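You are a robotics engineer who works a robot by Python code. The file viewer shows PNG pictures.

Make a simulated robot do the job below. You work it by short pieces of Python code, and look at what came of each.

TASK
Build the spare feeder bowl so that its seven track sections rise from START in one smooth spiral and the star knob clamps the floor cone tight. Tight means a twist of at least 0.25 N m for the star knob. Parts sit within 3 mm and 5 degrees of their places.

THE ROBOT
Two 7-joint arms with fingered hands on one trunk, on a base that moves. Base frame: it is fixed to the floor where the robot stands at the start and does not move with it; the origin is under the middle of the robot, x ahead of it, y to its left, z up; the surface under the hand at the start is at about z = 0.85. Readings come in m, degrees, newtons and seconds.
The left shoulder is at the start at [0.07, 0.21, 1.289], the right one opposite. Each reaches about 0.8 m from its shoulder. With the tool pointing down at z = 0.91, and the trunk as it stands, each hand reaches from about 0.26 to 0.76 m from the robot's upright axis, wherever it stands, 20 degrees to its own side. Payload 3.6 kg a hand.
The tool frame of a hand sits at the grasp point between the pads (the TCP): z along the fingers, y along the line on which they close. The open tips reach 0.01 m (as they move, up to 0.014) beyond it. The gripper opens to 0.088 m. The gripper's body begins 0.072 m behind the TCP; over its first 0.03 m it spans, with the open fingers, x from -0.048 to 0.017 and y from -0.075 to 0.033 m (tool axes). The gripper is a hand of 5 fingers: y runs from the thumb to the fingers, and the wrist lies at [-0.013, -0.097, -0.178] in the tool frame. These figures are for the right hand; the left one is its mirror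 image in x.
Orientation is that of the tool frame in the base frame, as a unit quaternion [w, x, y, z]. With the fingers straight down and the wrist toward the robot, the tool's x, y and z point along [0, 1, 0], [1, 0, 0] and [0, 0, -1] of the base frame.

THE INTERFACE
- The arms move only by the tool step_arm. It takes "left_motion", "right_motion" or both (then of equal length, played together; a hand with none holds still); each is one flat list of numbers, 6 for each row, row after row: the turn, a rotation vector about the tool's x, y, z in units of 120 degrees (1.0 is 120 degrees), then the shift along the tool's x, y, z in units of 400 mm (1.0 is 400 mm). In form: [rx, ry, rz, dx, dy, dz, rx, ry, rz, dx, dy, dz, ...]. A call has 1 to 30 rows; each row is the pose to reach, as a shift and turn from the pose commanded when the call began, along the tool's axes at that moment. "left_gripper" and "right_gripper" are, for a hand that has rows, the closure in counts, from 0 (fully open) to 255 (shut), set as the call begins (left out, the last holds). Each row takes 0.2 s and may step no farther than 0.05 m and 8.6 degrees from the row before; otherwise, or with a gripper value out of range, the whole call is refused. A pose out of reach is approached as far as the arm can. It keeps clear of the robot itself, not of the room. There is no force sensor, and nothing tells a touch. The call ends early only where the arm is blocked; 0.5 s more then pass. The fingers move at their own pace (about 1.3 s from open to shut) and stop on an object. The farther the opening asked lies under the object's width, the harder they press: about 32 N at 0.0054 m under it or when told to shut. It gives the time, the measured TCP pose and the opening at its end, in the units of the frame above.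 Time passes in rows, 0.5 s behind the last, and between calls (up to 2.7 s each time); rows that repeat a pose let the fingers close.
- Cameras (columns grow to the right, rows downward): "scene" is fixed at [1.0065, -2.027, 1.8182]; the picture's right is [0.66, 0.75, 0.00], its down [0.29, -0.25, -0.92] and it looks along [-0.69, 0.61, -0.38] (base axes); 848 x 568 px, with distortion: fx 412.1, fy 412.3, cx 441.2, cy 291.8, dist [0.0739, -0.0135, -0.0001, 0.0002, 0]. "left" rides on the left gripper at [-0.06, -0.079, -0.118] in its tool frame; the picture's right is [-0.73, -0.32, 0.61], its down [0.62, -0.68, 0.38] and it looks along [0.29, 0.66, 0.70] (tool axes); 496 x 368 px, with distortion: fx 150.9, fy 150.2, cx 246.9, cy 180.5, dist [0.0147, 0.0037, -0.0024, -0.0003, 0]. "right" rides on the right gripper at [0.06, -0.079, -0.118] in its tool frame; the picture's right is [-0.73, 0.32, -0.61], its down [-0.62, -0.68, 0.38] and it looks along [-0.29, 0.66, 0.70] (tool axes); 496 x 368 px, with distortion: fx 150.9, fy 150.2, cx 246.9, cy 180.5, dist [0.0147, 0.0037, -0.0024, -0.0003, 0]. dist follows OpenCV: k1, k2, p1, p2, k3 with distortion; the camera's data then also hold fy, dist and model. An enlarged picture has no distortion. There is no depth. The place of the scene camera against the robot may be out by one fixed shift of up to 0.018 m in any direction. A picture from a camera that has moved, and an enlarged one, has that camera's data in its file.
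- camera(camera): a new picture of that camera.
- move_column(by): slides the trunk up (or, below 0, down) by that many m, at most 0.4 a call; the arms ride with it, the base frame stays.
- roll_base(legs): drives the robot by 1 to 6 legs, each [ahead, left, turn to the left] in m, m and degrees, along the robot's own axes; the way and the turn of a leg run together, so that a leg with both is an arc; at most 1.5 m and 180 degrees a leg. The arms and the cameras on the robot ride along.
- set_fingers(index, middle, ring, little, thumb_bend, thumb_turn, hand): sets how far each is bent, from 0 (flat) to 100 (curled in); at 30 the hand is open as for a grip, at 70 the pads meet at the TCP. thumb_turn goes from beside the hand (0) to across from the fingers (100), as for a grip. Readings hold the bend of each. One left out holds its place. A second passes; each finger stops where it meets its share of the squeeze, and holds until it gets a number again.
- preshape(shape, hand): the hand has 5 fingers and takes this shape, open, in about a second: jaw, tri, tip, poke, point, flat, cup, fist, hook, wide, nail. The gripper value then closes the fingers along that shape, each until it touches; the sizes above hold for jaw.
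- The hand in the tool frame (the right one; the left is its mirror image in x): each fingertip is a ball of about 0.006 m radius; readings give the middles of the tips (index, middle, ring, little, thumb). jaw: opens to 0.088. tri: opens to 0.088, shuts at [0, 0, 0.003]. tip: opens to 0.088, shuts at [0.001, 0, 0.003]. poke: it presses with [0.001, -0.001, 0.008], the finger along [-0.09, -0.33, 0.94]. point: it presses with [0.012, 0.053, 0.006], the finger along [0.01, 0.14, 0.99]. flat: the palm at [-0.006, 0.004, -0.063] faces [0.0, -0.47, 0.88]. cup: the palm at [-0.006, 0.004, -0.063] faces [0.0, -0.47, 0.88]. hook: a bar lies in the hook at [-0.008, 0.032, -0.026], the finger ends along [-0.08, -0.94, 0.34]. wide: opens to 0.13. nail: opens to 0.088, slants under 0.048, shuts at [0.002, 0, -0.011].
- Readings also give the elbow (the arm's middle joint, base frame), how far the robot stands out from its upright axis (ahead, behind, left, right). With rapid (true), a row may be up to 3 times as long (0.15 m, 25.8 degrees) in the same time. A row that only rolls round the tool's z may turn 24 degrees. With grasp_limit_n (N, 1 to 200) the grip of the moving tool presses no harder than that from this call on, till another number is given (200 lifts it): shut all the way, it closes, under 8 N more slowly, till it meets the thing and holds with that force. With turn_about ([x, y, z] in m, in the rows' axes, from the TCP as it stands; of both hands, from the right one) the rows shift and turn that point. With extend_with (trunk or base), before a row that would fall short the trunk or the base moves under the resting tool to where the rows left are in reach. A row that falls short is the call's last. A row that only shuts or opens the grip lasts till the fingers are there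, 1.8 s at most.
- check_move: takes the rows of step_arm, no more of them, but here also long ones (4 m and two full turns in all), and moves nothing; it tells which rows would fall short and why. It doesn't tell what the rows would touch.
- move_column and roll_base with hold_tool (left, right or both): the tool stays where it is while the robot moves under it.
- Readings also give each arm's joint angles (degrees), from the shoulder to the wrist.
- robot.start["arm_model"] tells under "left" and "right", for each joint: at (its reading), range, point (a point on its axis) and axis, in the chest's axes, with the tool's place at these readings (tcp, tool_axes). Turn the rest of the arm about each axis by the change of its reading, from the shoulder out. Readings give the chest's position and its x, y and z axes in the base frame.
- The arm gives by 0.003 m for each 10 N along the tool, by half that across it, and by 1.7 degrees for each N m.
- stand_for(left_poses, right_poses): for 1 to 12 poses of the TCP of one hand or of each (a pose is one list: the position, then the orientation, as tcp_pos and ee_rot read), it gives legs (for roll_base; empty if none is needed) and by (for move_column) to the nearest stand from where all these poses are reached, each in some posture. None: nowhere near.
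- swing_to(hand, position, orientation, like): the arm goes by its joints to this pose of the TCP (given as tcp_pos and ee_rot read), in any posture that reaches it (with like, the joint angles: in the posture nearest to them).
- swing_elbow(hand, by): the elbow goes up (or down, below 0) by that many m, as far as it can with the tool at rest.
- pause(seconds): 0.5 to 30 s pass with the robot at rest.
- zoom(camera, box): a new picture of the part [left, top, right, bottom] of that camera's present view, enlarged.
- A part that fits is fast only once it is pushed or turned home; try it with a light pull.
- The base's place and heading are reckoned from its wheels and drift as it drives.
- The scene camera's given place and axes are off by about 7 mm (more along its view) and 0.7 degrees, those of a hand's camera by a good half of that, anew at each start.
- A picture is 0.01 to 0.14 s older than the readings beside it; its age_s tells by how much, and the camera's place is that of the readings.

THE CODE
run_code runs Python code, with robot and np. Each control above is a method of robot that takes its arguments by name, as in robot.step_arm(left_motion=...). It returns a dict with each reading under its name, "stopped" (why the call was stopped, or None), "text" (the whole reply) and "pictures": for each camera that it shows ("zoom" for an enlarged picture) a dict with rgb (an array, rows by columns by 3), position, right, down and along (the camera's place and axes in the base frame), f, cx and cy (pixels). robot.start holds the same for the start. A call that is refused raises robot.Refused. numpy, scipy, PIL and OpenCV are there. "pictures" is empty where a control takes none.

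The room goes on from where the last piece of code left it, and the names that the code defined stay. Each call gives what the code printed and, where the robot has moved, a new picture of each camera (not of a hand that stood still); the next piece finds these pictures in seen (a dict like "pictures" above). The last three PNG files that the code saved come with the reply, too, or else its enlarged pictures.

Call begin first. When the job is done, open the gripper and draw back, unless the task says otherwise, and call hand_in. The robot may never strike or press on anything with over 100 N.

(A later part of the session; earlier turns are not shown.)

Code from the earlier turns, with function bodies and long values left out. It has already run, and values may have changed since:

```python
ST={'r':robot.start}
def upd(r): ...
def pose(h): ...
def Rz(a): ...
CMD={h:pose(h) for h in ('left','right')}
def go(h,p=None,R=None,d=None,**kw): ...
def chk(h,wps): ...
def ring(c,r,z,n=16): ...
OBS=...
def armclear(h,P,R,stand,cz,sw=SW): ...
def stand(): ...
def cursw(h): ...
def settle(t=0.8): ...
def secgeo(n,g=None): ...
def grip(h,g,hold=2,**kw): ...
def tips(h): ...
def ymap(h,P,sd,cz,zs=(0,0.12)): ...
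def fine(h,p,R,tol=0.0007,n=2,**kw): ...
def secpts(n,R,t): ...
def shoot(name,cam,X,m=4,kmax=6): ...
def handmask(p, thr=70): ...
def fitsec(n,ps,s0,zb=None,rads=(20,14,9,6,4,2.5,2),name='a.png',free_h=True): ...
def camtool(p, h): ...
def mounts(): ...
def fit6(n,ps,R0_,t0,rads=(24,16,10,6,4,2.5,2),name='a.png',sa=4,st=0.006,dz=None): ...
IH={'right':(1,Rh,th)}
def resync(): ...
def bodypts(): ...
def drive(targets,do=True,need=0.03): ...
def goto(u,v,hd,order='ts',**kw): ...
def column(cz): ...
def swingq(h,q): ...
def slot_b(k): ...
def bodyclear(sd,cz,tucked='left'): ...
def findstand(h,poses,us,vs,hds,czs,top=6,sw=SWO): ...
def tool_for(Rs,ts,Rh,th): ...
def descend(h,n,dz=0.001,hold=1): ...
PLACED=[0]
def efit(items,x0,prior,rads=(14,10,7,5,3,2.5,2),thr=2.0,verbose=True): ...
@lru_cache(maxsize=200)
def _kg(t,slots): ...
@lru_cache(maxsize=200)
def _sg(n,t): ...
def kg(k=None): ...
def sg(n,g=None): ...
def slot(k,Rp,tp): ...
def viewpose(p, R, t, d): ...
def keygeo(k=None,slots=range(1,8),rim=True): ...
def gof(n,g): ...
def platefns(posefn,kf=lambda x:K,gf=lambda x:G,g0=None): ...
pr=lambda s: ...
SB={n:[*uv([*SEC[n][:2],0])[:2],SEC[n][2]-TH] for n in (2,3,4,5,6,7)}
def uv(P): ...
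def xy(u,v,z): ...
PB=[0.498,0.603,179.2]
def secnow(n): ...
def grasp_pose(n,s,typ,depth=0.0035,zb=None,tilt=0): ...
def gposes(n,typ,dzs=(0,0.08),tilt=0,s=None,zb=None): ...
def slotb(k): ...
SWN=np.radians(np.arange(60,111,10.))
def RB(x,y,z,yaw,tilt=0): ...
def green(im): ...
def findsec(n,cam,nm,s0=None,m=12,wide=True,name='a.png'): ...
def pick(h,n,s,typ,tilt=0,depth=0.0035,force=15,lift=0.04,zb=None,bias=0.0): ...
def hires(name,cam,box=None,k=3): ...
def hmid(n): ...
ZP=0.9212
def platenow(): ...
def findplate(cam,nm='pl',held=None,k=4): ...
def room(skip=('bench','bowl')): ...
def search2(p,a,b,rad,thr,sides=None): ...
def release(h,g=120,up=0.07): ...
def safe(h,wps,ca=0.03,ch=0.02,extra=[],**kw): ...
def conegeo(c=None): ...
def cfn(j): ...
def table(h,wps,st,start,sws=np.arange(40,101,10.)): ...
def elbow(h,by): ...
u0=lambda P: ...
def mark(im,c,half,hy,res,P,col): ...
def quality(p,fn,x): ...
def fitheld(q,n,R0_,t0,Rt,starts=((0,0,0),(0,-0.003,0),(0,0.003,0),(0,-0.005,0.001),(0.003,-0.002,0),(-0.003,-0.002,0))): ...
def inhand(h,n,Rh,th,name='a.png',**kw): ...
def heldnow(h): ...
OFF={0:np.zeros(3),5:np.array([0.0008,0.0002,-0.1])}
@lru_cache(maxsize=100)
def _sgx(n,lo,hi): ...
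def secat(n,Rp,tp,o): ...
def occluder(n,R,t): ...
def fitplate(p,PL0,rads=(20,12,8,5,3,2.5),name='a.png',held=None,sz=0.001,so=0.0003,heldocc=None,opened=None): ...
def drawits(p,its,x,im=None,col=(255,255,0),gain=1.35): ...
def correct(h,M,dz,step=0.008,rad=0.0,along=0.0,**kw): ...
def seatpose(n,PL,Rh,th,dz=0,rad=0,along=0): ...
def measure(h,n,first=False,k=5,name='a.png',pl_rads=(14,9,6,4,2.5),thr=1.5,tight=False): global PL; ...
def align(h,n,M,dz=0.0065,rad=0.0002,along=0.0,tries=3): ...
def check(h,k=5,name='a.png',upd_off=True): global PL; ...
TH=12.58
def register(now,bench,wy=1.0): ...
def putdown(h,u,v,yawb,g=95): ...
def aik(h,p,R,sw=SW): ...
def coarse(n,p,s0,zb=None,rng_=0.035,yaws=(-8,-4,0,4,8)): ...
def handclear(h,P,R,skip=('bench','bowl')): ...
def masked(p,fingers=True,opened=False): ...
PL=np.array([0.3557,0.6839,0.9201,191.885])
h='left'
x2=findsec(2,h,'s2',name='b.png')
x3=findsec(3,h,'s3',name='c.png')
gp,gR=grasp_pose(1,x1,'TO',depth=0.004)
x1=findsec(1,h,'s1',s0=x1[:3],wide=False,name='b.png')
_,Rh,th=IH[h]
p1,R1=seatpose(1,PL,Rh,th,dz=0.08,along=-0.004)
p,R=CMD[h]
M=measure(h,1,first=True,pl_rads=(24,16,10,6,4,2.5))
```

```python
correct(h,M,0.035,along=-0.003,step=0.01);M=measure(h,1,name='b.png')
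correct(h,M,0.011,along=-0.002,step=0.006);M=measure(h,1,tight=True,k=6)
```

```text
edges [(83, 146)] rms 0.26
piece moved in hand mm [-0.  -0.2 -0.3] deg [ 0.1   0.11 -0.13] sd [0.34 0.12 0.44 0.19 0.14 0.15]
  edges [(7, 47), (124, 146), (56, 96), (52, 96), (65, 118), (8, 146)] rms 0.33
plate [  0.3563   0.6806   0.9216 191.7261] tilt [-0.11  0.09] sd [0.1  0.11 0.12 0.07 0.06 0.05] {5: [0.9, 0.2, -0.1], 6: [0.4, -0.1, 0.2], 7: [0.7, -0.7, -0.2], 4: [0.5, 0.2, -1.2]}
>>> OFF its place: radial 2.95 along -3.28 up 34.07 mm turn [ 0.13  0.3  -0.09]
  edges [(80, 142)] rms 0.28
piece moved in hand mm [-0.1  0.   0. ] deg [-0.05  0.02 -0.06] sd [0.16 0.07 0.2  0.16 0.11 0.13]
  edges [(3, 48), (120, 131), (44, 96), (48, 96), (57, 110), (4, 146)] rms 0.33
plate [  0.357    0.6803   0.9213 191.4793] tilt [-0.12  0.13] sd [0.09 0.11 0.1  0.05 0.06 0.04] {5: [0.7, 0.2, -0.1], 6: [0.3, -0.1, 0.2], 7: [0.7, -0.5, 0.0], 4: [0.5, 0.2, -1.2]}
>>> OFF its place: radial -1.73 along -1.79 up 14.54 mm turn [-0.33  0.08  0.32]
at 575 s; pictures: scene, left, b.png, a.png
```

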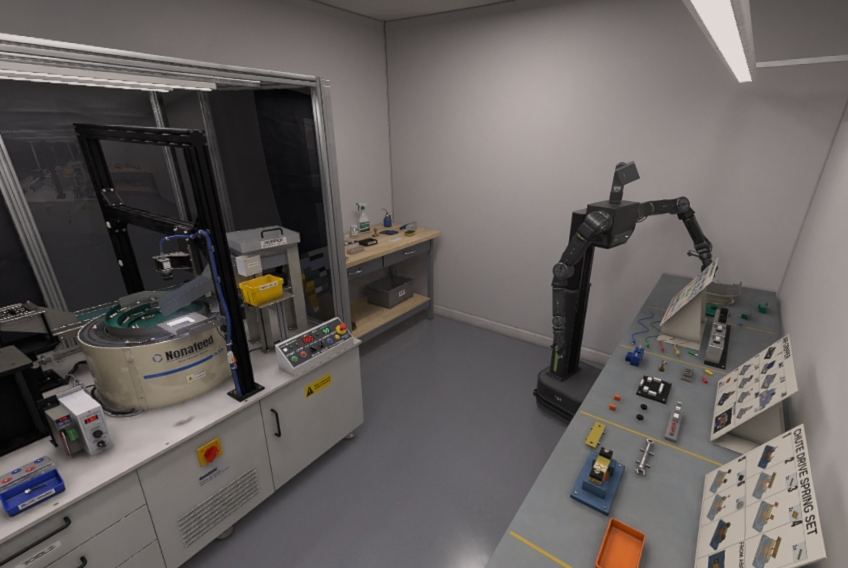

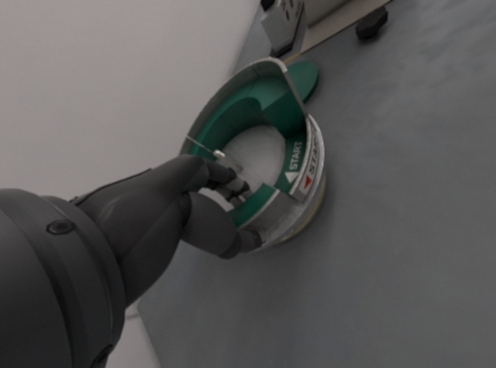

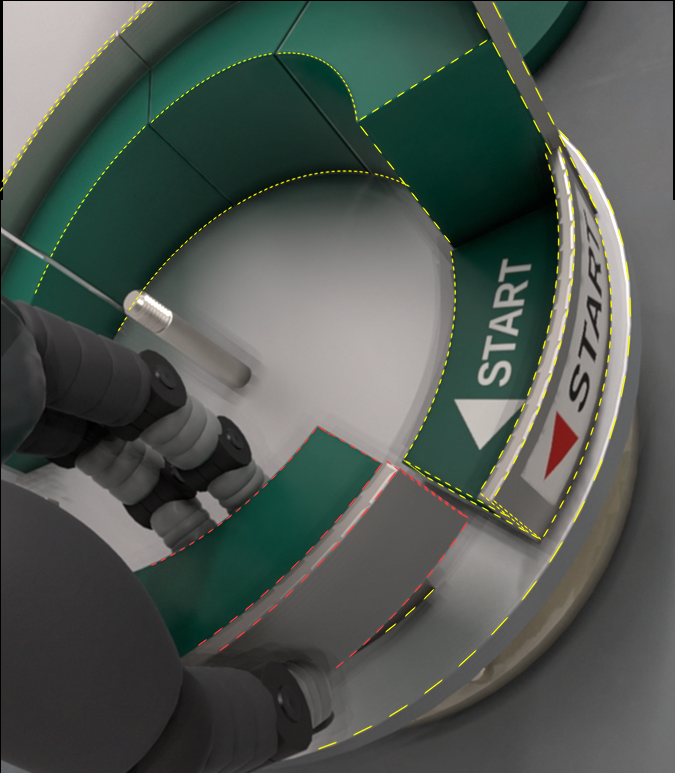

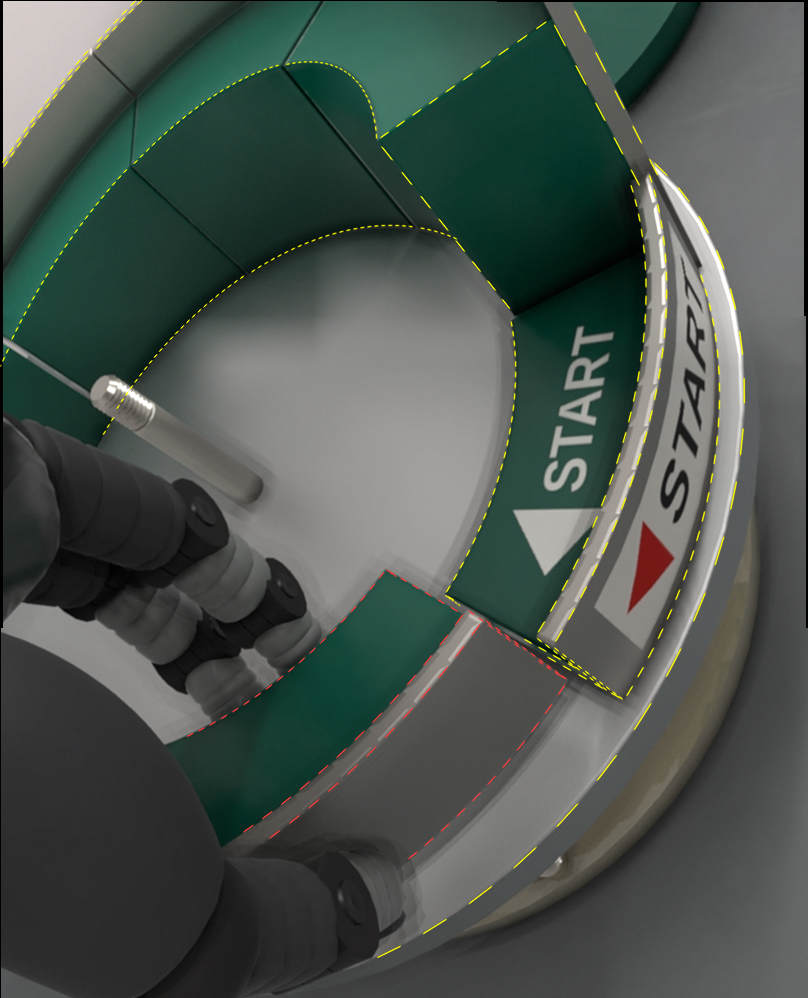

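```python
print(cursw(h),ST['r']['left_joint angles'])
M=align(h,1,M,dz=0.0075,rad=0.0003,along=-0.0001,tries=4)
print(cursw(h),ST['r']['left_joint angles'])
```

```text
(np.float64(24.000000000000004), np.float64(-1.8071928061647213)) [-66.5, 112.1, 0.5, 74.1, 28.7, 32.8, 57.5]
  edges [(85, 144)] rms 0.29
piece moved in hand mm [-0.2  0.2 -0.1] deg [ 0.21 -0.06  0.26] sd [0.15 0.06 0.2  0.14 0.1  0.11]
  edges [(3, 48), (112, 119), (44, 96), (48, 95), (63, 116), (4, 146)] rms 0.31
plate [  0.3551   0.6823   0.9207 191.449 ] tilt [0.01 0.24] sd [0.09 0.11 0.1  0.05 0.06 0.04] {5: [0.7, 0.3, -0.2], 6: [0.2, -0.1, 0.3], 7: [0.8, -0.5, -0.0], 4: [0.5, 0.2, -1.2]}
>>> OFF its place: radial -0.32 along -0.48 up 14.09 mm turn [-0.28 -0.14  0.05]
!! short [ 0.0012 -0.0007  0.0168] [ 0.5132 -0.2775  0.3926] clock: 577.5
left_tcp_pos: [0.2816, 0.7319, 0.9462]
left_ee_rot: [0.002, 0.884, 0.467, 0.007]
left_grip_width: 0.0263
left_shape: tri
left_bend: [58.0, 58.0, 100.0, 100.0, 56.0, 100.0]
left_fingertips: [[-0.0083, 0.0189, 0.0031], [0.0057, 0.0195, 0.003], [0.0213, -0.0041, -0.055], [0.0305, -0.0048, -0.0592], [-0.0002, -0.0206, 0.0018]]
left_joint angles: [-66.1, 111.7, 0.2, 74.6, 28.5, 32.5, 57.2]
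left_elbow: [0.0511, 0.7049, 1.3567]
left hand out of reach, approached as far as the arm can: row 1 (row 1: joint 1 at its end (1 is at the shoulder); short by 0.003 m and 0.0 degrees)
right_tcp_pos
Traceback (most recent call last):
  File "code133", line 2, in <module>
    M=align(h,1,M,dz=0.0075,rad=0.0003,along=-0.0001,tries=4)
  File "code86", line 21, in align
    correct(h,M,dz,rad=rad,along=along,step=0.004);M=measure(h,n,k=6,tight=True)
    ~~~~~~~^^^^^^^^^^^^^^^^^^^^^^^^^^^^^^^^^^^^^^^
  File "code84", line 57, in correct
    return path(h,[(p0+(Pn-M['P']),D@Ra)],step=step,astep=3,quiet=True,hold=1,**kw)
  File "code3", line 44, in path
    print('!! short',e,ea,r['text'][:600]); CMD[h]=(p,R); raise RuntimeError('move short')
                                                          ^^^^^^^^^^^^^^^^^^^^^^^^^^^^^^^^
RuntimeError: move short
at 577 s; pictures: scene, a.png
```

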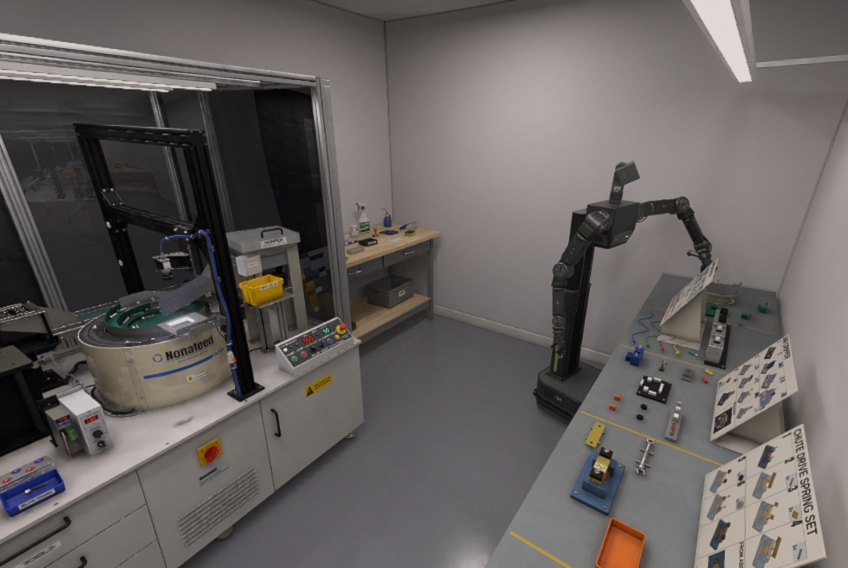

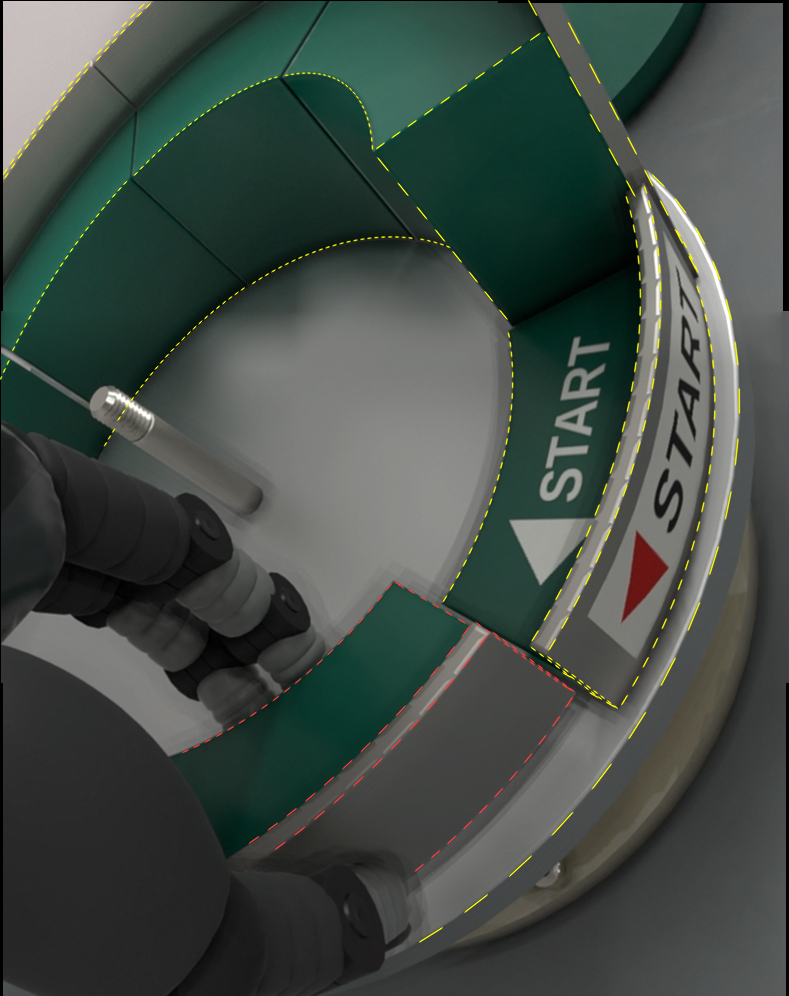

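```python
go(h,d=[0,0,0.03],step=0.006)
print(ST['r']['left_joint angles'],cursw(h),stand())
_,Rh,th=IH[h]
for cz in (1.34,1.30,1.26):
  for dz in (0,0.045):
    p,R=seatpose(1,PL,Rh,th,dz=dz);s=armclear(h,uv(p),Rz(-TH)@R,stand()[0],cz,np.radians(np.arange(10,121,10.)))
    print(cz,dz,' | '.join('%d: %d %s c%d'%(a,m,np.round(q[:3]).astype(int).tolist(),c*1e3) for a,m,q,c in zip(s['sw'],s['m'],s['q'],s['c'])))
```

```text
left at [0.2812 0.7322 0.9758] err mm [-0.4  0.3 -0.4] deg [-0.   0.   0.1] w 0.0266
[-53.3, 112.7, -10.3, 78.8, 26.4, 32.5, 60.2] (np.float64(24.000000000000004), np.float64(11.509829936372768)) ((np.float64(-0.09573533980486543), np.float64(0.25932092473717455), np.float64(-14.477369334909397)), np.float64(1.3373))
1.34 0 10: -9 [-75, 120, -4] c74 | 20: -9 [-75, 114, 4] c74 | 29: -11 [-78, 108, 15] c74 | 40: -13 [94, 77, -149] c74 | 50: 0 [73, 81, -120] c74 | 59: 15 [36, 82, -75] c74 | 70: 30 [8, 78, -40] c74 | 80: 38 [-3, 74, -20] c74 | 90: 33 [-7, 68, -8] c74 | 100: 27 [-8, 62, 1] c74 | 110: 21 [-7, 57, 9] c74 | 119: 15 [-5, 51, 15] c74
1.34 0.045 10: 5 [-60, 122, -16] c115 | 20: 8 [-57, 116, -11] c115 | 29: 2 [-55, 110, -5] c115 | 40: -15 [-55, 104, 2] c115 | 50: 1 [-60, 98, 15] c115 | 59: 18 [72, 87, -109] c115 | 70: 32 [-7, 84, -22] c115 | 80: 36 [-16, 78, -5] c115 | 90: 31 [-16, 72, 3] c115 | 100: 24 [-15, 66, 9] c115 | 110: 18 [-12, 60, 15] c115 | 119: 12 [-8, 54, 20] c115
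1.3 0 10: 4 [-62, 121, -15] c74 | 20: 6 [-59, 116, -9] c74 | 29: 2 [-57, 109, -3] c74 | 40: -15 [-58, 103, 5] c74 | 50: 0 [-65, 97, 21] c74 | 59: 17 [62, 87, -99] c74 | 70: 32 [-4, 83, -25] c74 | 80: 37 [-14, 78, -7] c74 | 90: 31 [-15, 71, 2] c74 | 100: 25 [-14, 65, 9] c74 | 110: 18 [-11, 59, 14] c74 | 119: 12 [-8, 54, 19] c74
1.3 0.045 10: 16 [-50, 125, -25] c115 | 20: 17 [-45, 119, -21] c115 | 29: 0 [-40, 113, -18] c115 | 40: -14 [-34, 106, -16] c115 | 50: 2 [-27, 100, -15] c115 | 59: 19 [-10, 94, -25] c115 | 70: 5 [-60, 87, 34] c115 | 80: 31 [-34, 81, 15] c115 | 90: 28 [-26, 75, 15] c115 | 100: 22 [-20, 69, 17] c115 | 110: 15 [-15, 63, 20] c115 | 119: 8 [-10, 57, 24] c115
1.26 0 10: 15 [-51, 124, -24] c74 | 20: 17 [-46, 118, -20] c74 | 29: 1 [-42, 112, -17] c74 | 40: -15 [-36, 106, -14] c74 | 50: 2 [-30, 100, -12] c74 | 59: 19 [-15, 94, -20] c74 | 70: 16 [-49, 87, 23] c74 | 80: 34 [-31, 81, 12] c74 | 90: 29 [-25, 75, 14] c74 | 100: 22 [-20, 68, 16] c74 | 110: 16 [-15, 62, 20] c74 | 119: 9 [-10, 56, 23] c74
1.26 0.045 10: 19 [-41, 128, -31] c115 | 20: 15 [-35, 122, -28] c115 | 29: 0 [-29, 116, -26] c115 | 40: -13 [-22, 110, -26] c115 | 50: 3 [-12, 104, -28] c115 | 59: 19 [6, 99, -38] c115 | 70: 32 [55, 95, -79] c115 | 80: 12 [118, 97, -134] c115 | 90: 26 [-38, 77, 30] c115 | 100: 19 [-26, 72, 26] c115 | 110: 12 [-18, 66, 26] c115 | 119: 5 [-12, 60, 28] c115
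at 579 s; pictures: scene, left
```

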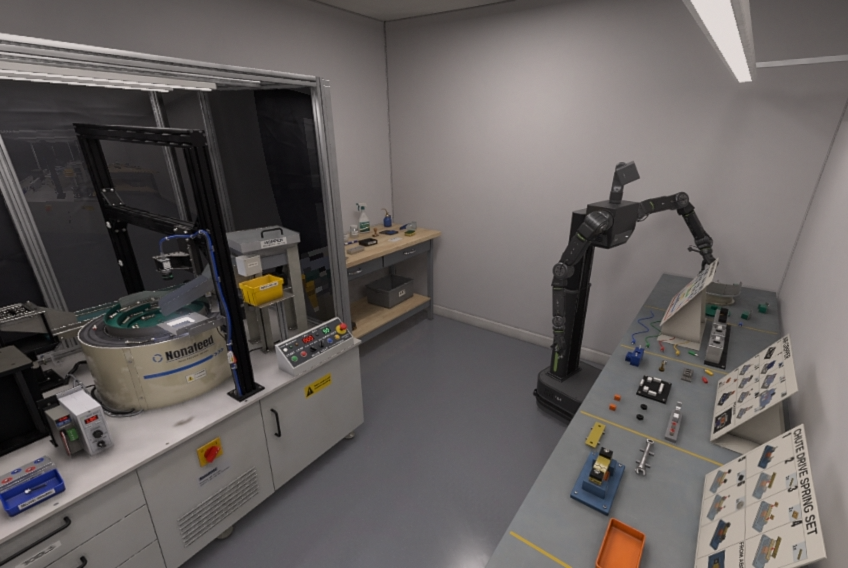

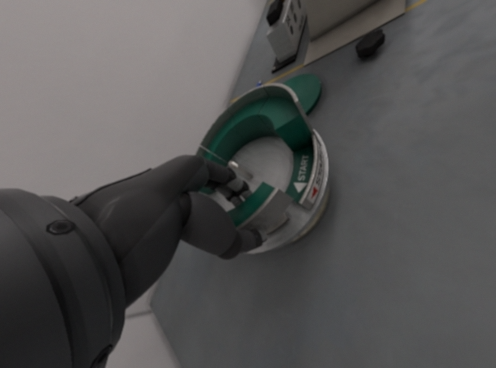

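```python
go(h,d=[0,0,0.035],step=0.008)
r=upd(robot.move_column(by=-0.075,hold_tool='left'));settle(0.6);resync();print(r['stopped'],stand(),pose(h)[0],r['left_joint angles'],cursw(h),room())
M=measure(h,1,first=True)
print(chk(h,[seatpose(1,PL,*IH[h][1:],dz=-0.004)]))
```

```text
left at [0.2815 0.7306 1.0115] err mm [-0.1 -1.3  0.3] deg [0. 0. 0.] w 0.0261
None ((np.float64(-0.09793780983482885), np.float64(0.2576478659315395), np.float64(-14.477369334909397)), np.float64(1.2631)) [0.2819 0.7317 1.0107] [-27.7, 125.8, -33.5, 88.5, 29.0, 38.2, 65.7] (np.float64(21.0), np.float64(11.661857172698944)) [('left', 0.163, [0.37, 0.75, 1.19]), ('leg', 0.228, [0.43, 0.67, 0.99])]
  quality 57
piece moved in hand mm [-0.2  0.4  0.4] deg [ 0.15 -0.88 -0.84] sd [0.27 0.11 0.37 0.19 0.13 0.14]
  edges [(14, 45), (141, 146), (84, 96), (54, 96), (70, 112), (6, 146)] rms 0.34
plate [  0.3562   0.6814   0.9207 191.4118] tilt [-0.11  0.1 ] sd [0.11 0.11 0.15 0.07 0.07 0.06] {5: [1.0, 0.2, -0.2], 6: [0.4, -0.1, 0.1], 7: [0.8, -0.5, -0.1], 4: [0.5, 0.3, -1.2]}
>>> OFF its place: radial -0.48 along 1.02 up 79.83 mm turn [ 0.59 -0.36  0.92]
every row is in reach
left fingertips at the last pose, as now bent (base frame): [[0.292, 0.714, 0.925], [0.301, 0.727, 0.924], [0.288, 0.751, 0.983], [0.293, 0.76, 0.988], [0.263, 0.744, 0.925]]
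at 583 s; pictures: scene, right, left, a.png
```

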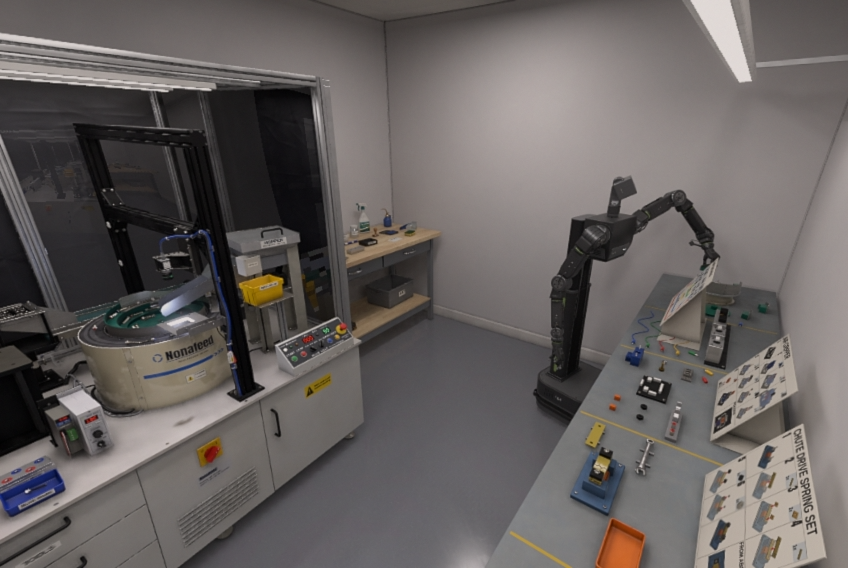

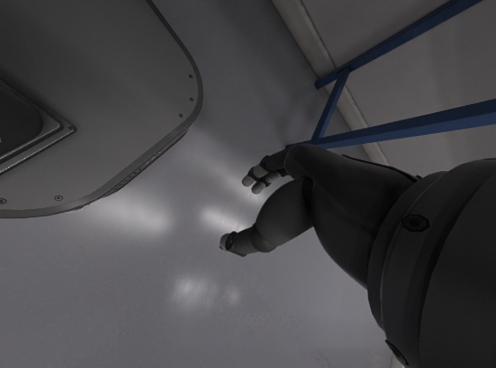

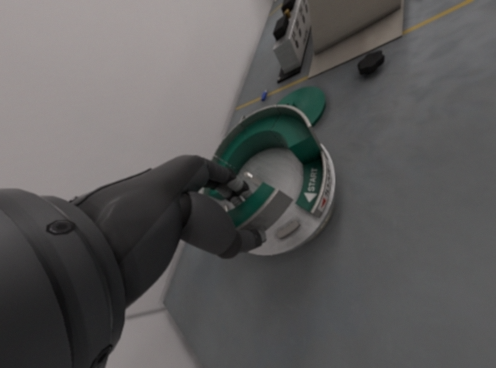

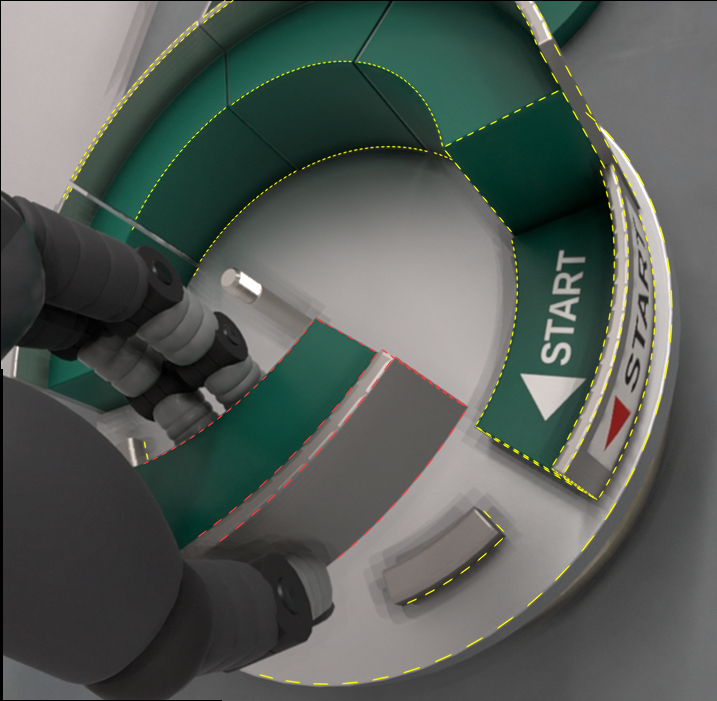

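```python
correct(h,M,0.035,along=-0.003,step=0.01);M=measure(h,1,name='b.png')
correct(h,M,0.011,along=-0.002,step=0.006);M=measure(h,1,tight=True,k=6)
M=align(h,1,M,dz=0.007,rad=0.0003,along=-0.0001,tries=4);print(ST['r']['left_joint angles'])
```

```text
edges [(79, 145)] rms 0.23
piece moved in hand mm [ 0.4 -0.2 -0.4] deg [0.22 0.19 0.25] sd [0.31 0.11 0.41 0.19 0.13 0.14]
  edges [(7, 51), (133, 146), (59, 96), (56, 96), (63, 117), (6, 146)] rms 0.35
plate [  0.3566   0.6808   0.9207 191.3169] tilt [-0.07  0.14] sd [0.12 0.13 0.14 0.06 0.07 0.05] {5: [0.8, 0.2, -0.2], 6: [0.3, -0.1, 0.2], 7: [0.8, -0.6, -0.1], 4: [0.5, 0.2, -1.2]}
>>> OFF its place: radial -0.15 along -3.56 up 36.35 mm turn [-0.28 -0.44 -0.23]
  edges [(83, 145)] rms 0.28
piece moved in hand mm [-0.1  0.   0. ] deg [-0.06  0.06 -0.11] sd [0.16 0.07 0.2  0.14 0.1  0.12]
  edges [(3, 50), (124, 137), (44, 96), (48, 96), (59, 111), (3, 146)] rms 0.35
plate [  0.3579   0.6818   0.9218 191.4826] tilt [-0.11  0.17] sd [0.1  0.11 0.1  0.05 0.06 0.04] {5: [0.7, 0.3, -0.2], 6: [0.2, -0.2, 0.3], 7: [0.8, -0.5, -0.0], 4: [0.5, 0.2, -1.2]}
>>> OFF its place: radial -0.77 along -1.67 up 9.01 mm turn [-0.04  0.19  0.17]
  edges [(82, 143)] rms 0.28
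piece moved in hand mm [-0.  0. -0.] deg [-0.01  0.06 -0.07] sd [0.15 0.07 0.19 0.15 0.11 0.13]
  edges [(3, 51), (114, 120), (44, 96), (47, 95), (61, 117), (2, 146)] rms 0.32
plate [  0.3562   0.6816   0.9222 191.3194] tilt [-0.07  0.17] sd [0.1  0.12 0.1  0.05 0.06 0.04] {5: [0.7, 0.3, -0.2], 6: [0.2, -0.1, 0.3], 7: [0.8, -0.5, -0.0], 4: [0.5, 0.2, -1.2]}
>>> OFF its place: radial -0.13 along -0.15 up 7.27 mm turn [ 0.04  0.23 -0.22]
[-41.0, 115.8, -20.9, 82.6, 26.2, 34.4, 61.3]
at 589 s; pictures: scene, left, b.png, a.png
```

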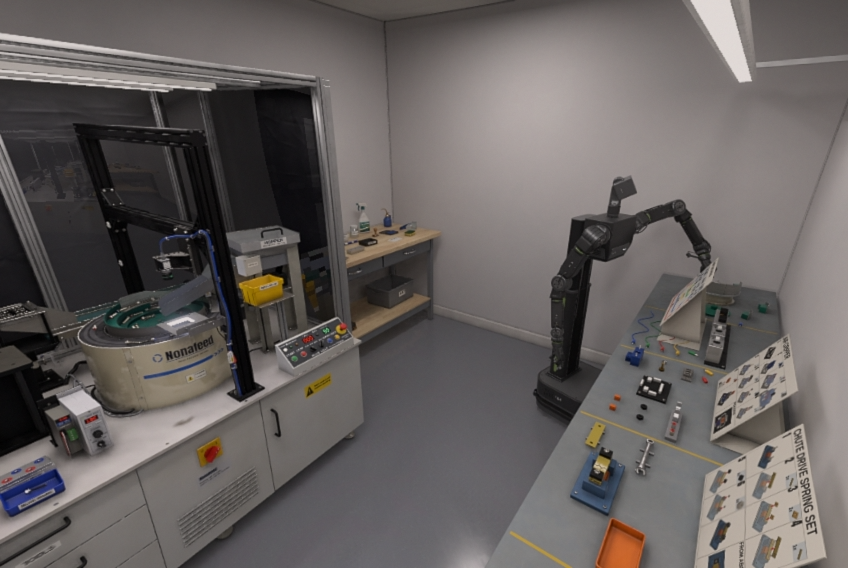

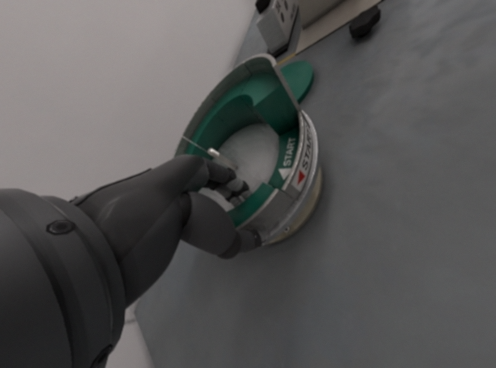

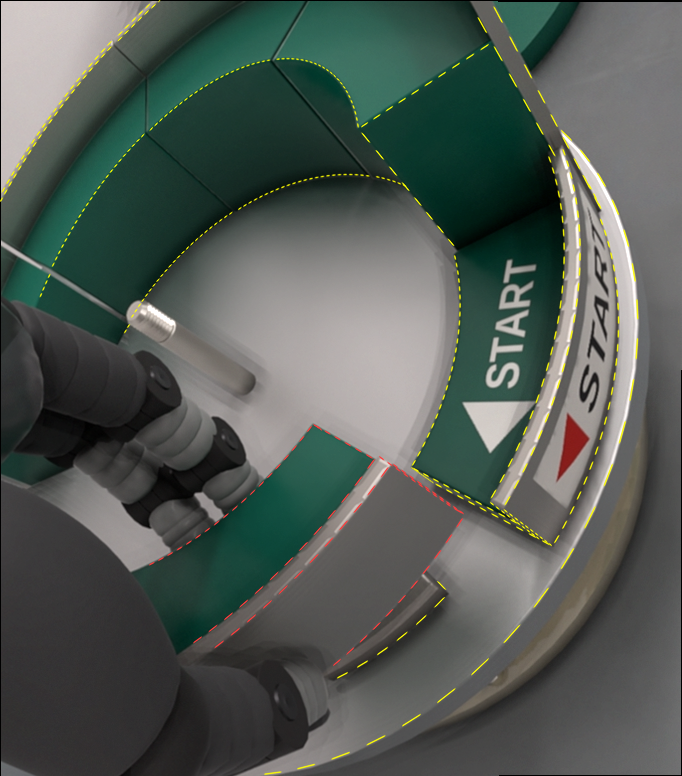

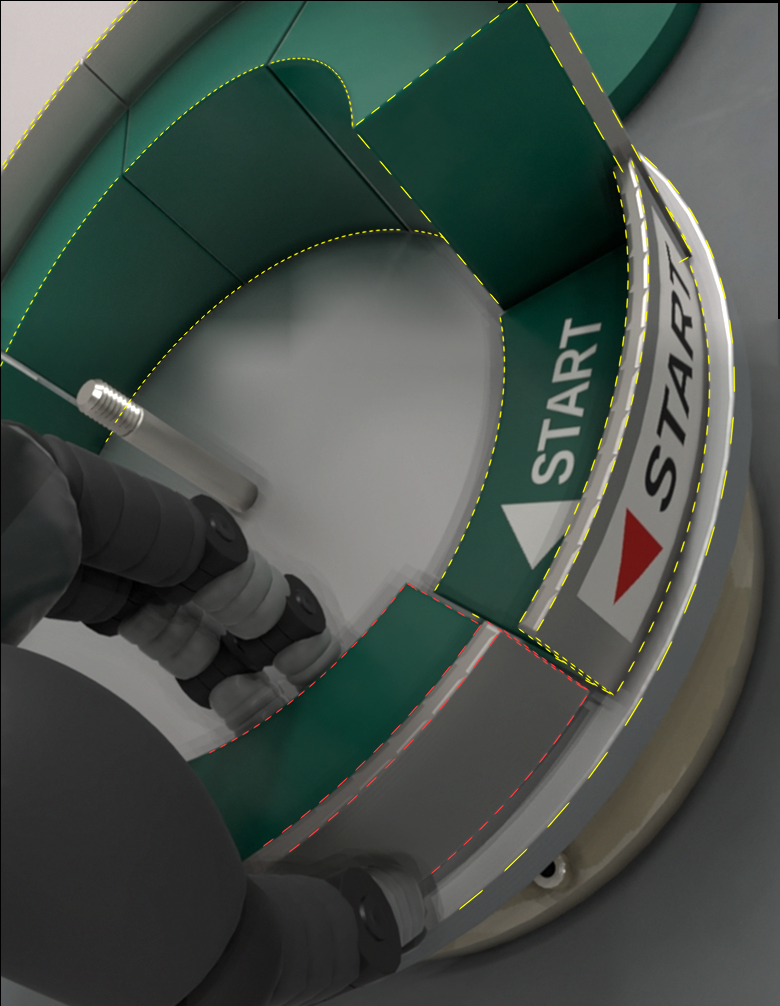

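```python
go(h,d=M['Rk']@[0.0004,0,-(M['e'][2]+0.0012)],step=0.0015,hold=2);M=measure(h,1,tight=True,k=6)
```

```text
left at [0.2797 0.7325 0.9313] err mm [-0.6 -0.9  1.2] deg [ 0.18  0.05 -0.06] w 0.0263
  edges [(74, 137)] rms 0.31
piece moved in hand mm [0. 0. 0.] deg [0.45 0.15 0.12] sd [0.16 0.07 0.2  0.15 0.11 0.13]
  edges [(3, 55), (120, 128), (43, 96), (48, 96), (60, 116), (2, 146)] rms 0.34
plate [  0.3561   0.6817   0.9221 191.4775] tilt [-0.05  0.11] sd [0.09 0.11 0.09 0.05 0.06 0.04] {5: [0.7, 0.3, -0.2], 6: [0.2, -0.1, 0.3], 7: [0.7, -0.6, -0.0], 4: [0.5, 0.2, -1.2]}
>>> OFF its place: radial -0.08 along -0.08 up 0.08 mm turn [-0.26 -0.31 -0.37]
at 592 s; pictures: scene, left, a.png
```

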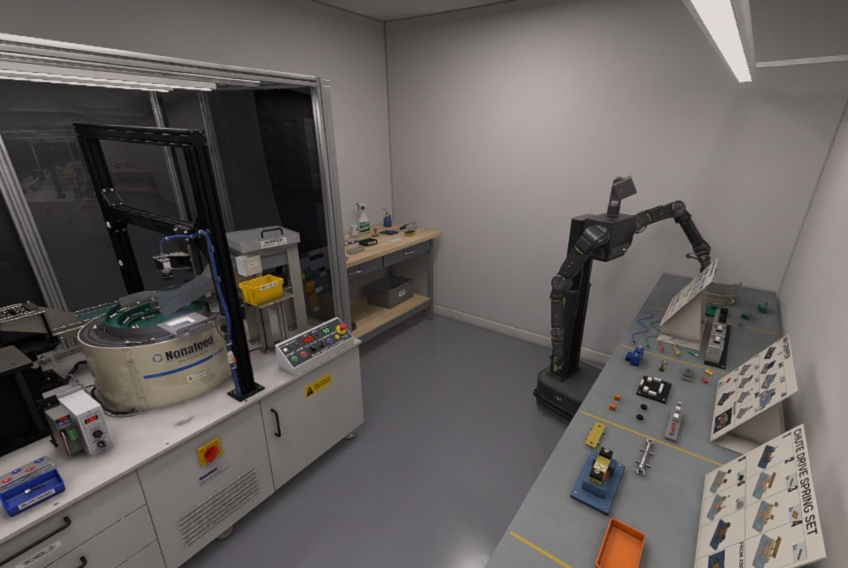

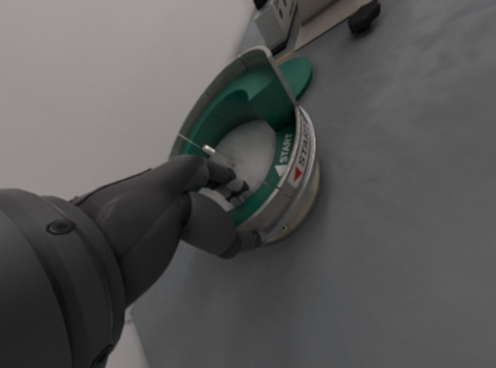

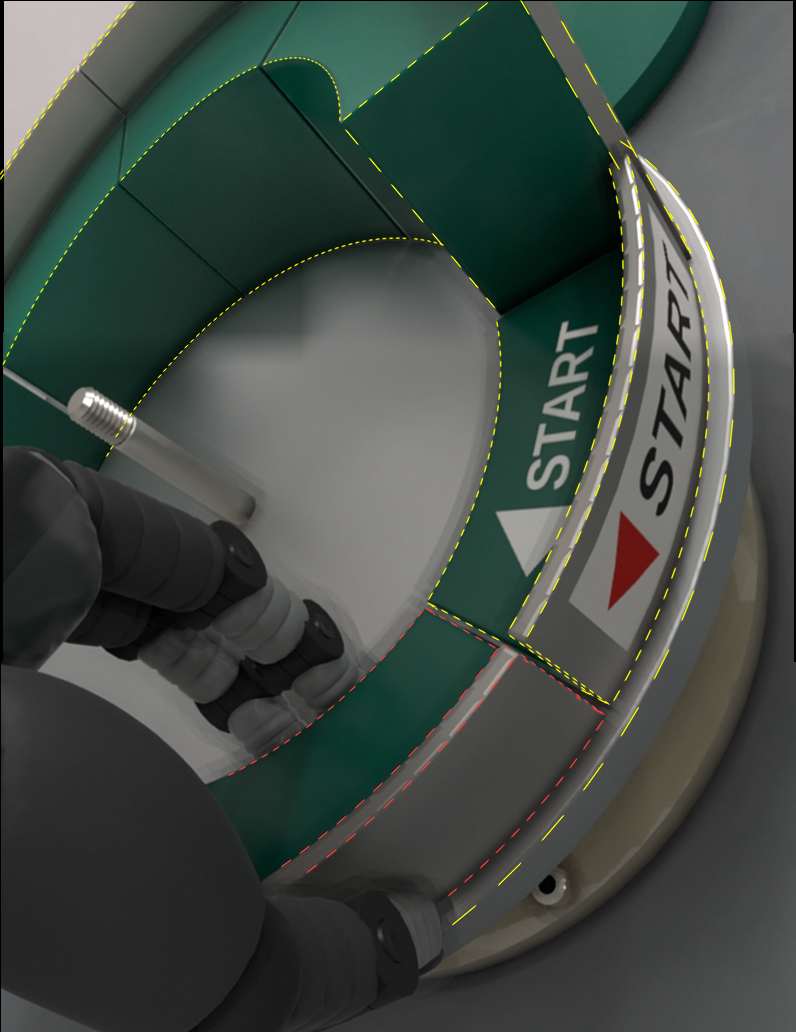

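```python
go(h,d=M['Rk']@[0.0005,0,0.0003],quiet=True,hold=1)
release(h,up=0.09); PLACED.append(1); OFF[1]=np.array([0.0,0.0,0.]); IH[h]=None
check(h)
register([PL[0],PL[1],PL[3]],PB)
print('#3');poses=gposes(3,'FO',dzs=(0,0.08,0.2),tilt=-6)+gposes(3,'FO',s=slotb(3),zb=ZP,dzs=(0,0.1),tilt=-6)
res3=findstand('left',poses,[-0.05,-0.02,0.01,0.04],[0.22,0.3,0.38,0.46],[-60,-45,-30,-15],[1.2,1.26,1.32],8,SWN)
print('#2');poses=gposes(2,'FO',dzs=(0,0.08,0.2))+gposes(2,'FO',s=slotb(2),zb=ZP,dzs=(0,0.1))
res2=findstand('left',poses,[-0.05,-0.02,0.01,0.04],[0.22,0.3,0.38,0.46],[-60,-45,-30,-15],[1.2,1.26,1.32],8,SWN)
```

```text
left at [0.2789 0.7334 1.0221] err mm [-1.  -0.3  1.7] deg [ 0.24 -0.05 -0.17] w 0.046
  edges [(10, 58), (96, 96), (80, 96), (96, 96), (104, 107), (5, 146), (87, 116)] rms 0.34
plate [  0.3576   0.6816   0.9204 191.6951] tilt [0.01 0.12] sd [0.12 0.15 0.16 0.24 0.07 0.07] {5: [1.7, 0.0, -0.4], 6: [0.8, -0.2, -0.3], 7: [0.7, -0.3, 0.1], 4: [1.3, 0.1, -0.7], 1: [0.7, 0.3, -0.1]}
section 5 radial 1.66 along 0.04 yaw -0.40 sd [0.23 0.55 0.36] | free fit: up -0.42 (sd 0.44) tilt [0.14 0.37]
section 6 radial 0.81 along -0.16 yaw -0.31 sd [0.18 0.54 0.35] | free fit: up -0.42 (sd 0.36) tilt [0.06 0.15]
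section 7 radial 0.73 along -0.27 yaw 0.09 sd [0.1  0.4  0.27] | free fit: up -0.10 (sd 0.41) tilt [-0.02 -0.13]
section 4 radial 1.25 along 0.07 yaw -0.73 sd [0.47 0.43 0.59] | free fit: up 0.14 (sd 0.95) tilt [-0.08  0.06]
section 1 radial 0.72 along 0.27 yaw -0.12 sd [0.1  0.49 0.3 ] | free fit: up 0.74 (sd 0.51) tilt [-0.24 -0.24]
map: O [ 0.0019 -0.0148  0.    ] TH 12.50 stand [ -0.101   0.261 -14.795]
#3
#2
   (0.031, -0.05, 0.22, -45, 1.26, [70, 60, 70, 60, 60], 0.2)
   (0.031, -0.05, 0.22, -45, 1.32, [60, 90, 60, 60, 60], 0.2)
   (0.031, -0.02, 0.22, -45, 1.26, [60, 60, 70, 60, 60], 0.17)
   (0.031, -0.02, 0.22, -45, 1.32, [60, 60, 60, 60, 60], 0.17)
   (0.031, 0.01, 0.22, -45, 1.26, [60, 60, 80, 60, 60], 0.14)
   (0.031, 0.01, 0.22, -45, 1.32, [60, 60, 60, 60, 60], 0.14)
   (0.028, 0.04, 0.22, -45, 1.32, [70, 60, 60, 60, 60], 0.11)
   (0.026, -0.05, 0.22, -30, 1.32, [60, 70, 80, 60, 60], 0.22)
at 597 s; pictures: scene, left, a.png
```

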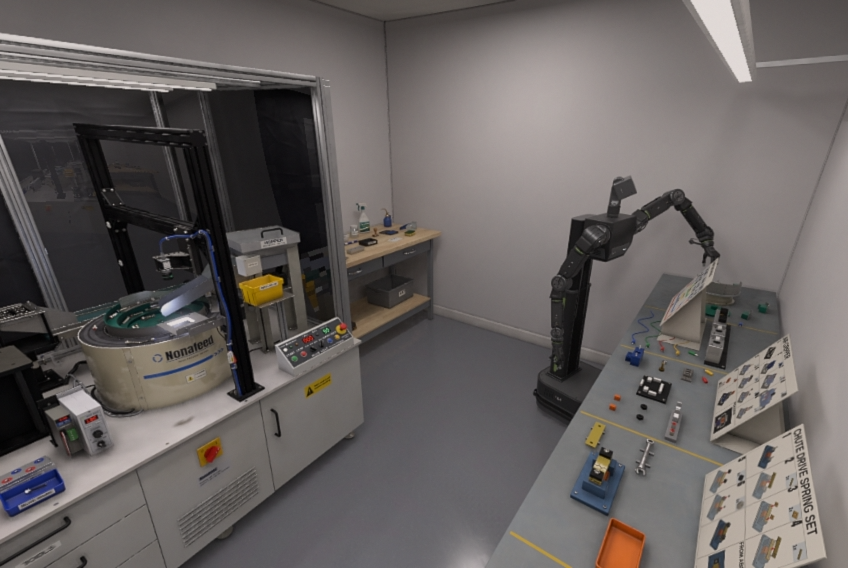

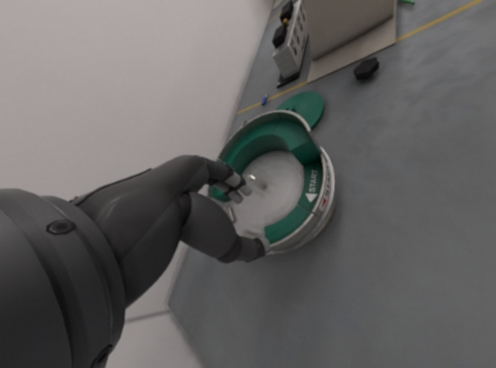

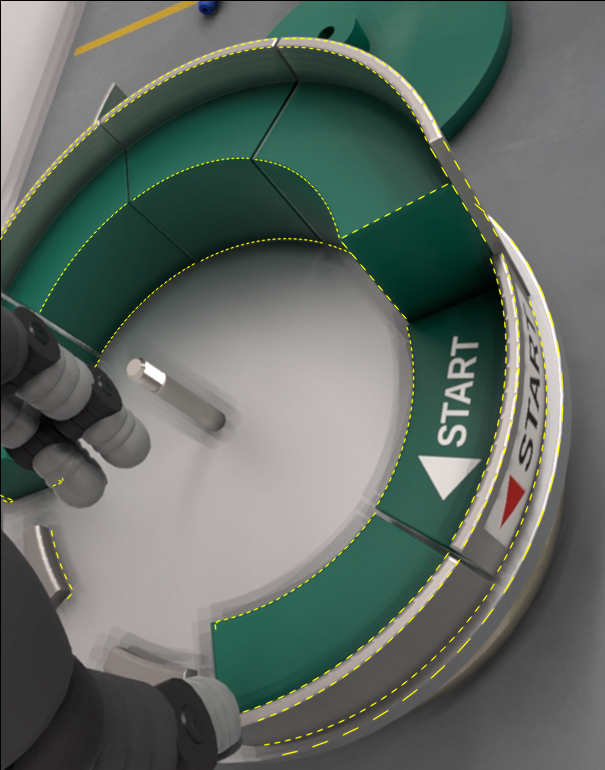

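```python
print(OBS['bowl'],OBS['back'],OBS['board'])
def bowlpts():
    P=[]
    for n in PLACED:
        R,t=slot(n,Rz(PB[2]),np.array([PB[0],PB[1],ZP]));E,_=sg(n);P.append(np.concatenate(list(E.values()))@R.T+t)
    P.append(ring([PB[0],PB[1]],0.118,ZP,72));P.append([[PB[0],PB[1],ZP+0.045]])
    return np.concatenate(P)
BP=bowlpts();print(BP.shape,BP.max(0),BP.min(0))
HS=np.array([[-0.013,-0.097,-0.178,0.045],[-0.013,-0.065,-0.135,0.04],[-0.015,-0.04,-0.10,0.035],[-0.025,0.0,-0.08,0.028],[-0.005,0.0,-0.08,0.028],[0.06,-0.079,-0.118,0.025],[0.05,-0.09,-0.14,0.03],[0.007,0.046,-0.028,0.01],[-0.03,0.032,-0.045,0.012],[0,-0.04,-0.04,0.016],[0.007,0.033,0.002,0.008],[0,-0.035,0.002,0.008],[-0.007,0.046,-0.028,0.01]])
def handbowl(h,P,R):
    pts=(HS[:,:3]*[1 if h=='right' else -1,1,1])@R.T+P;d=np.linalg.norm(pts[:,None]-BP[None],axis=2).min(1)-HS[:,3];return np.round(d*1e3).astype(int)
for t in (0,-3,-6):
    P,R=gposes(3,'FO',tilt=t)[0];print(t,P,handbowl('left',P,R),handclear('left',P,R))
P,R=gposes(2,'FO')[0];print(P,handbowl('left',P,R),handclear('left',P,R))
OB=OBS.pop('bowl')
print('#3');poses=gposes(3,'FO',dzs=(0,0.08,0.2),tilt=-2)+gposes(3,'FO',s=slotb(3),zb=ZP,dzs=(0,0.1),tilt=-2)
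res3=findstand('left',poses,[-0.02,0.01,0.04,0.07],[0.18,0.24,0.3,0.38,0.46],[-60,-45,-30,-15],[1.2,1.26,1.32],8,SWN)
print('#2');poses2=gposes(2,'FO',dzs=(0,0.08,0.2))+gposes(2,'FO',s=slotb(2),zb=ZP,dzs=(0,0.1))
res2=findstand('left',poses2,[-0.02,0.01,0.04,0.07],[0.12,0.18,0.24,0.3,0.38],[-60,-45,-30,-15],[1.2,1.26,1.32],8,SWN)
print('both');res=findstand('left',poses+poses2,[-0.02,0.01,0.04,0.07],[0.12,0.18,0.24,0.3,0.38],[-60,-45,-30,-15],[1.2,1.26,1.32],8,SWN)
OBS['bowl']=OB
```

```text
([0.498, 0.603, 0.925], [0.1, 0.1, 0.075], None) ([0.905, 0, 1], [0.1, 3, 2], None) ([np.float64(0.40449999999999997), 0.05700000000000001, np.float64(1.0575)], [np.float64(0.1525008196699283), 0.21000000000000002, 0.004], array([[ 0.4951,  0.    , -0.8688],
       [ 0.    ,  1.    ,  0.    ],
       [ 0.8688,  0.    ,  0.4951]]))
(1483, 3) [0.616  0.721  0.9979] [0.38   0.485  0.9212]
0 [0.7269 0.555  0.8767] [ 38  28  46  88  92  57  46 153 130  62 149  87 150] (0.022, 7, 'back')
-3 [0.7269 0.555  0.8778] [ 31  21  41  85  88  52  39 151 127  60 148  87 148] (0.023, 7, 'back')
-6 [0.7269 0.555  0.8789] [ 25  14  36  81  85  47  32 149 125  58 147  88 146] (0.025, 7, 'back')
[0.6571 0.4067 0.8697] [ 52  53  70  93 106 122 106 165 129  92 165 115 157] (0.066, 5, 'valve')
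#3
   (0.127, 0.04, 0.18, -15, 1.32, [60, 70, 80, 60, 60], 0.16)
   (0.127, 0.07, 0.18, -15, 1.32, [60, 70, 80, 60, 60], 0.13)
   (0.122, 0.01, 0.18, -15, 1.26, [60, 70, 80, 60, 60], 0.19)
   (0.122, 0.07, 0.18, -15, 1.26, [70, 80, 60, 60, 60], 0.13)
   (0.12, -0.02, 0.18, -30, 1.26, [60, 70, 60, 60, 60], 0.19)
   (0.119, 0.04, 0.18, -15, 1.26, [60, 70, 80, 60, 60], 0.16)
   (0.114, 0.04, 0.18, -15, 1.2, [70, 80, 60, 60, 60], 0.16)
   (0.112, -0.02, 0.18, -15, 1.2, [70, 70, 80, 60, 60], 0.2)
#2
   (0.067, -0.02, 0.12, -45, 1.32, [100, 110, 60, 70, 60], 0.17)
   (0.066, 0.07, 0.12, -30, 1.32, [60, 60, 60, 60, 60], 0.1)
   (0.064, 0.04, 0.12, -30, 1.32, [60, 60, 60, 60, 60], 0.13)
   (0.058, -0.02, 0.12, -45, 1.26, [110, 70, 80, 60, 60], 0.17)
   (0.058, -0.02, 0.18, -45, 1.32, [100, 110, 70, 60, 60], 0.17)
   (0.056, 0.07, 0.12, -30, 1.26, [110, 70, 70, 60, 60], 0.1)
   (0.053, 0.04, 0.12, -30, 1.26, [100, 70, 70, 60, 60], 0.13)
   (0.052, 0.01, 0.12, -30, 1.32, [60, 80, 60, 60, 60], 0.16)
both
   (0.066, 0.07, 0.12, -30, 1.32, [60, 100, 60, 60, 60, 60, 60, 60, 60, 60], 0.1)
   (0.064, 0.04, 0.12, -30, 1.32, [60, 60, 60, 110, 60, 60, 60, 60, 60, 60], 0.13)
   (0.058, -0.02, 0.18, -45, 1.32, [70, 100, 60, 60, 60, 100, 110, 70, 60, 60], 0.17)
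   (0.056, 0.07, 0.12, -30, 1.26, [90, 60, 60, 60, 60, 110, 70, 70, 60, 60], 0.1)
   (0.053, 0.04, 0.12, -30, 1.26, [60, 60, 60, 60, 60, 100, 70, 70, 60, 60], 0.13)
   (0.051, 0.01, 0.12, -30, 1.26, [60, 70, 60, 60, 70, 60, 70, 60, 60, 60], 0.16)
   (0.048, 0.04, 0.12, -15, 1.32, [60, 60, 80, 90, 60, 60, 80, 80, 60, 60], 0.16)
   (0.048, 0.07, 0.12, -15, 1.32, [60, 60, 80, 100, 60, 60, 80, 60, 60, 60], 0.13)
at 597 s; pictures: none, as the robot has not moved
```

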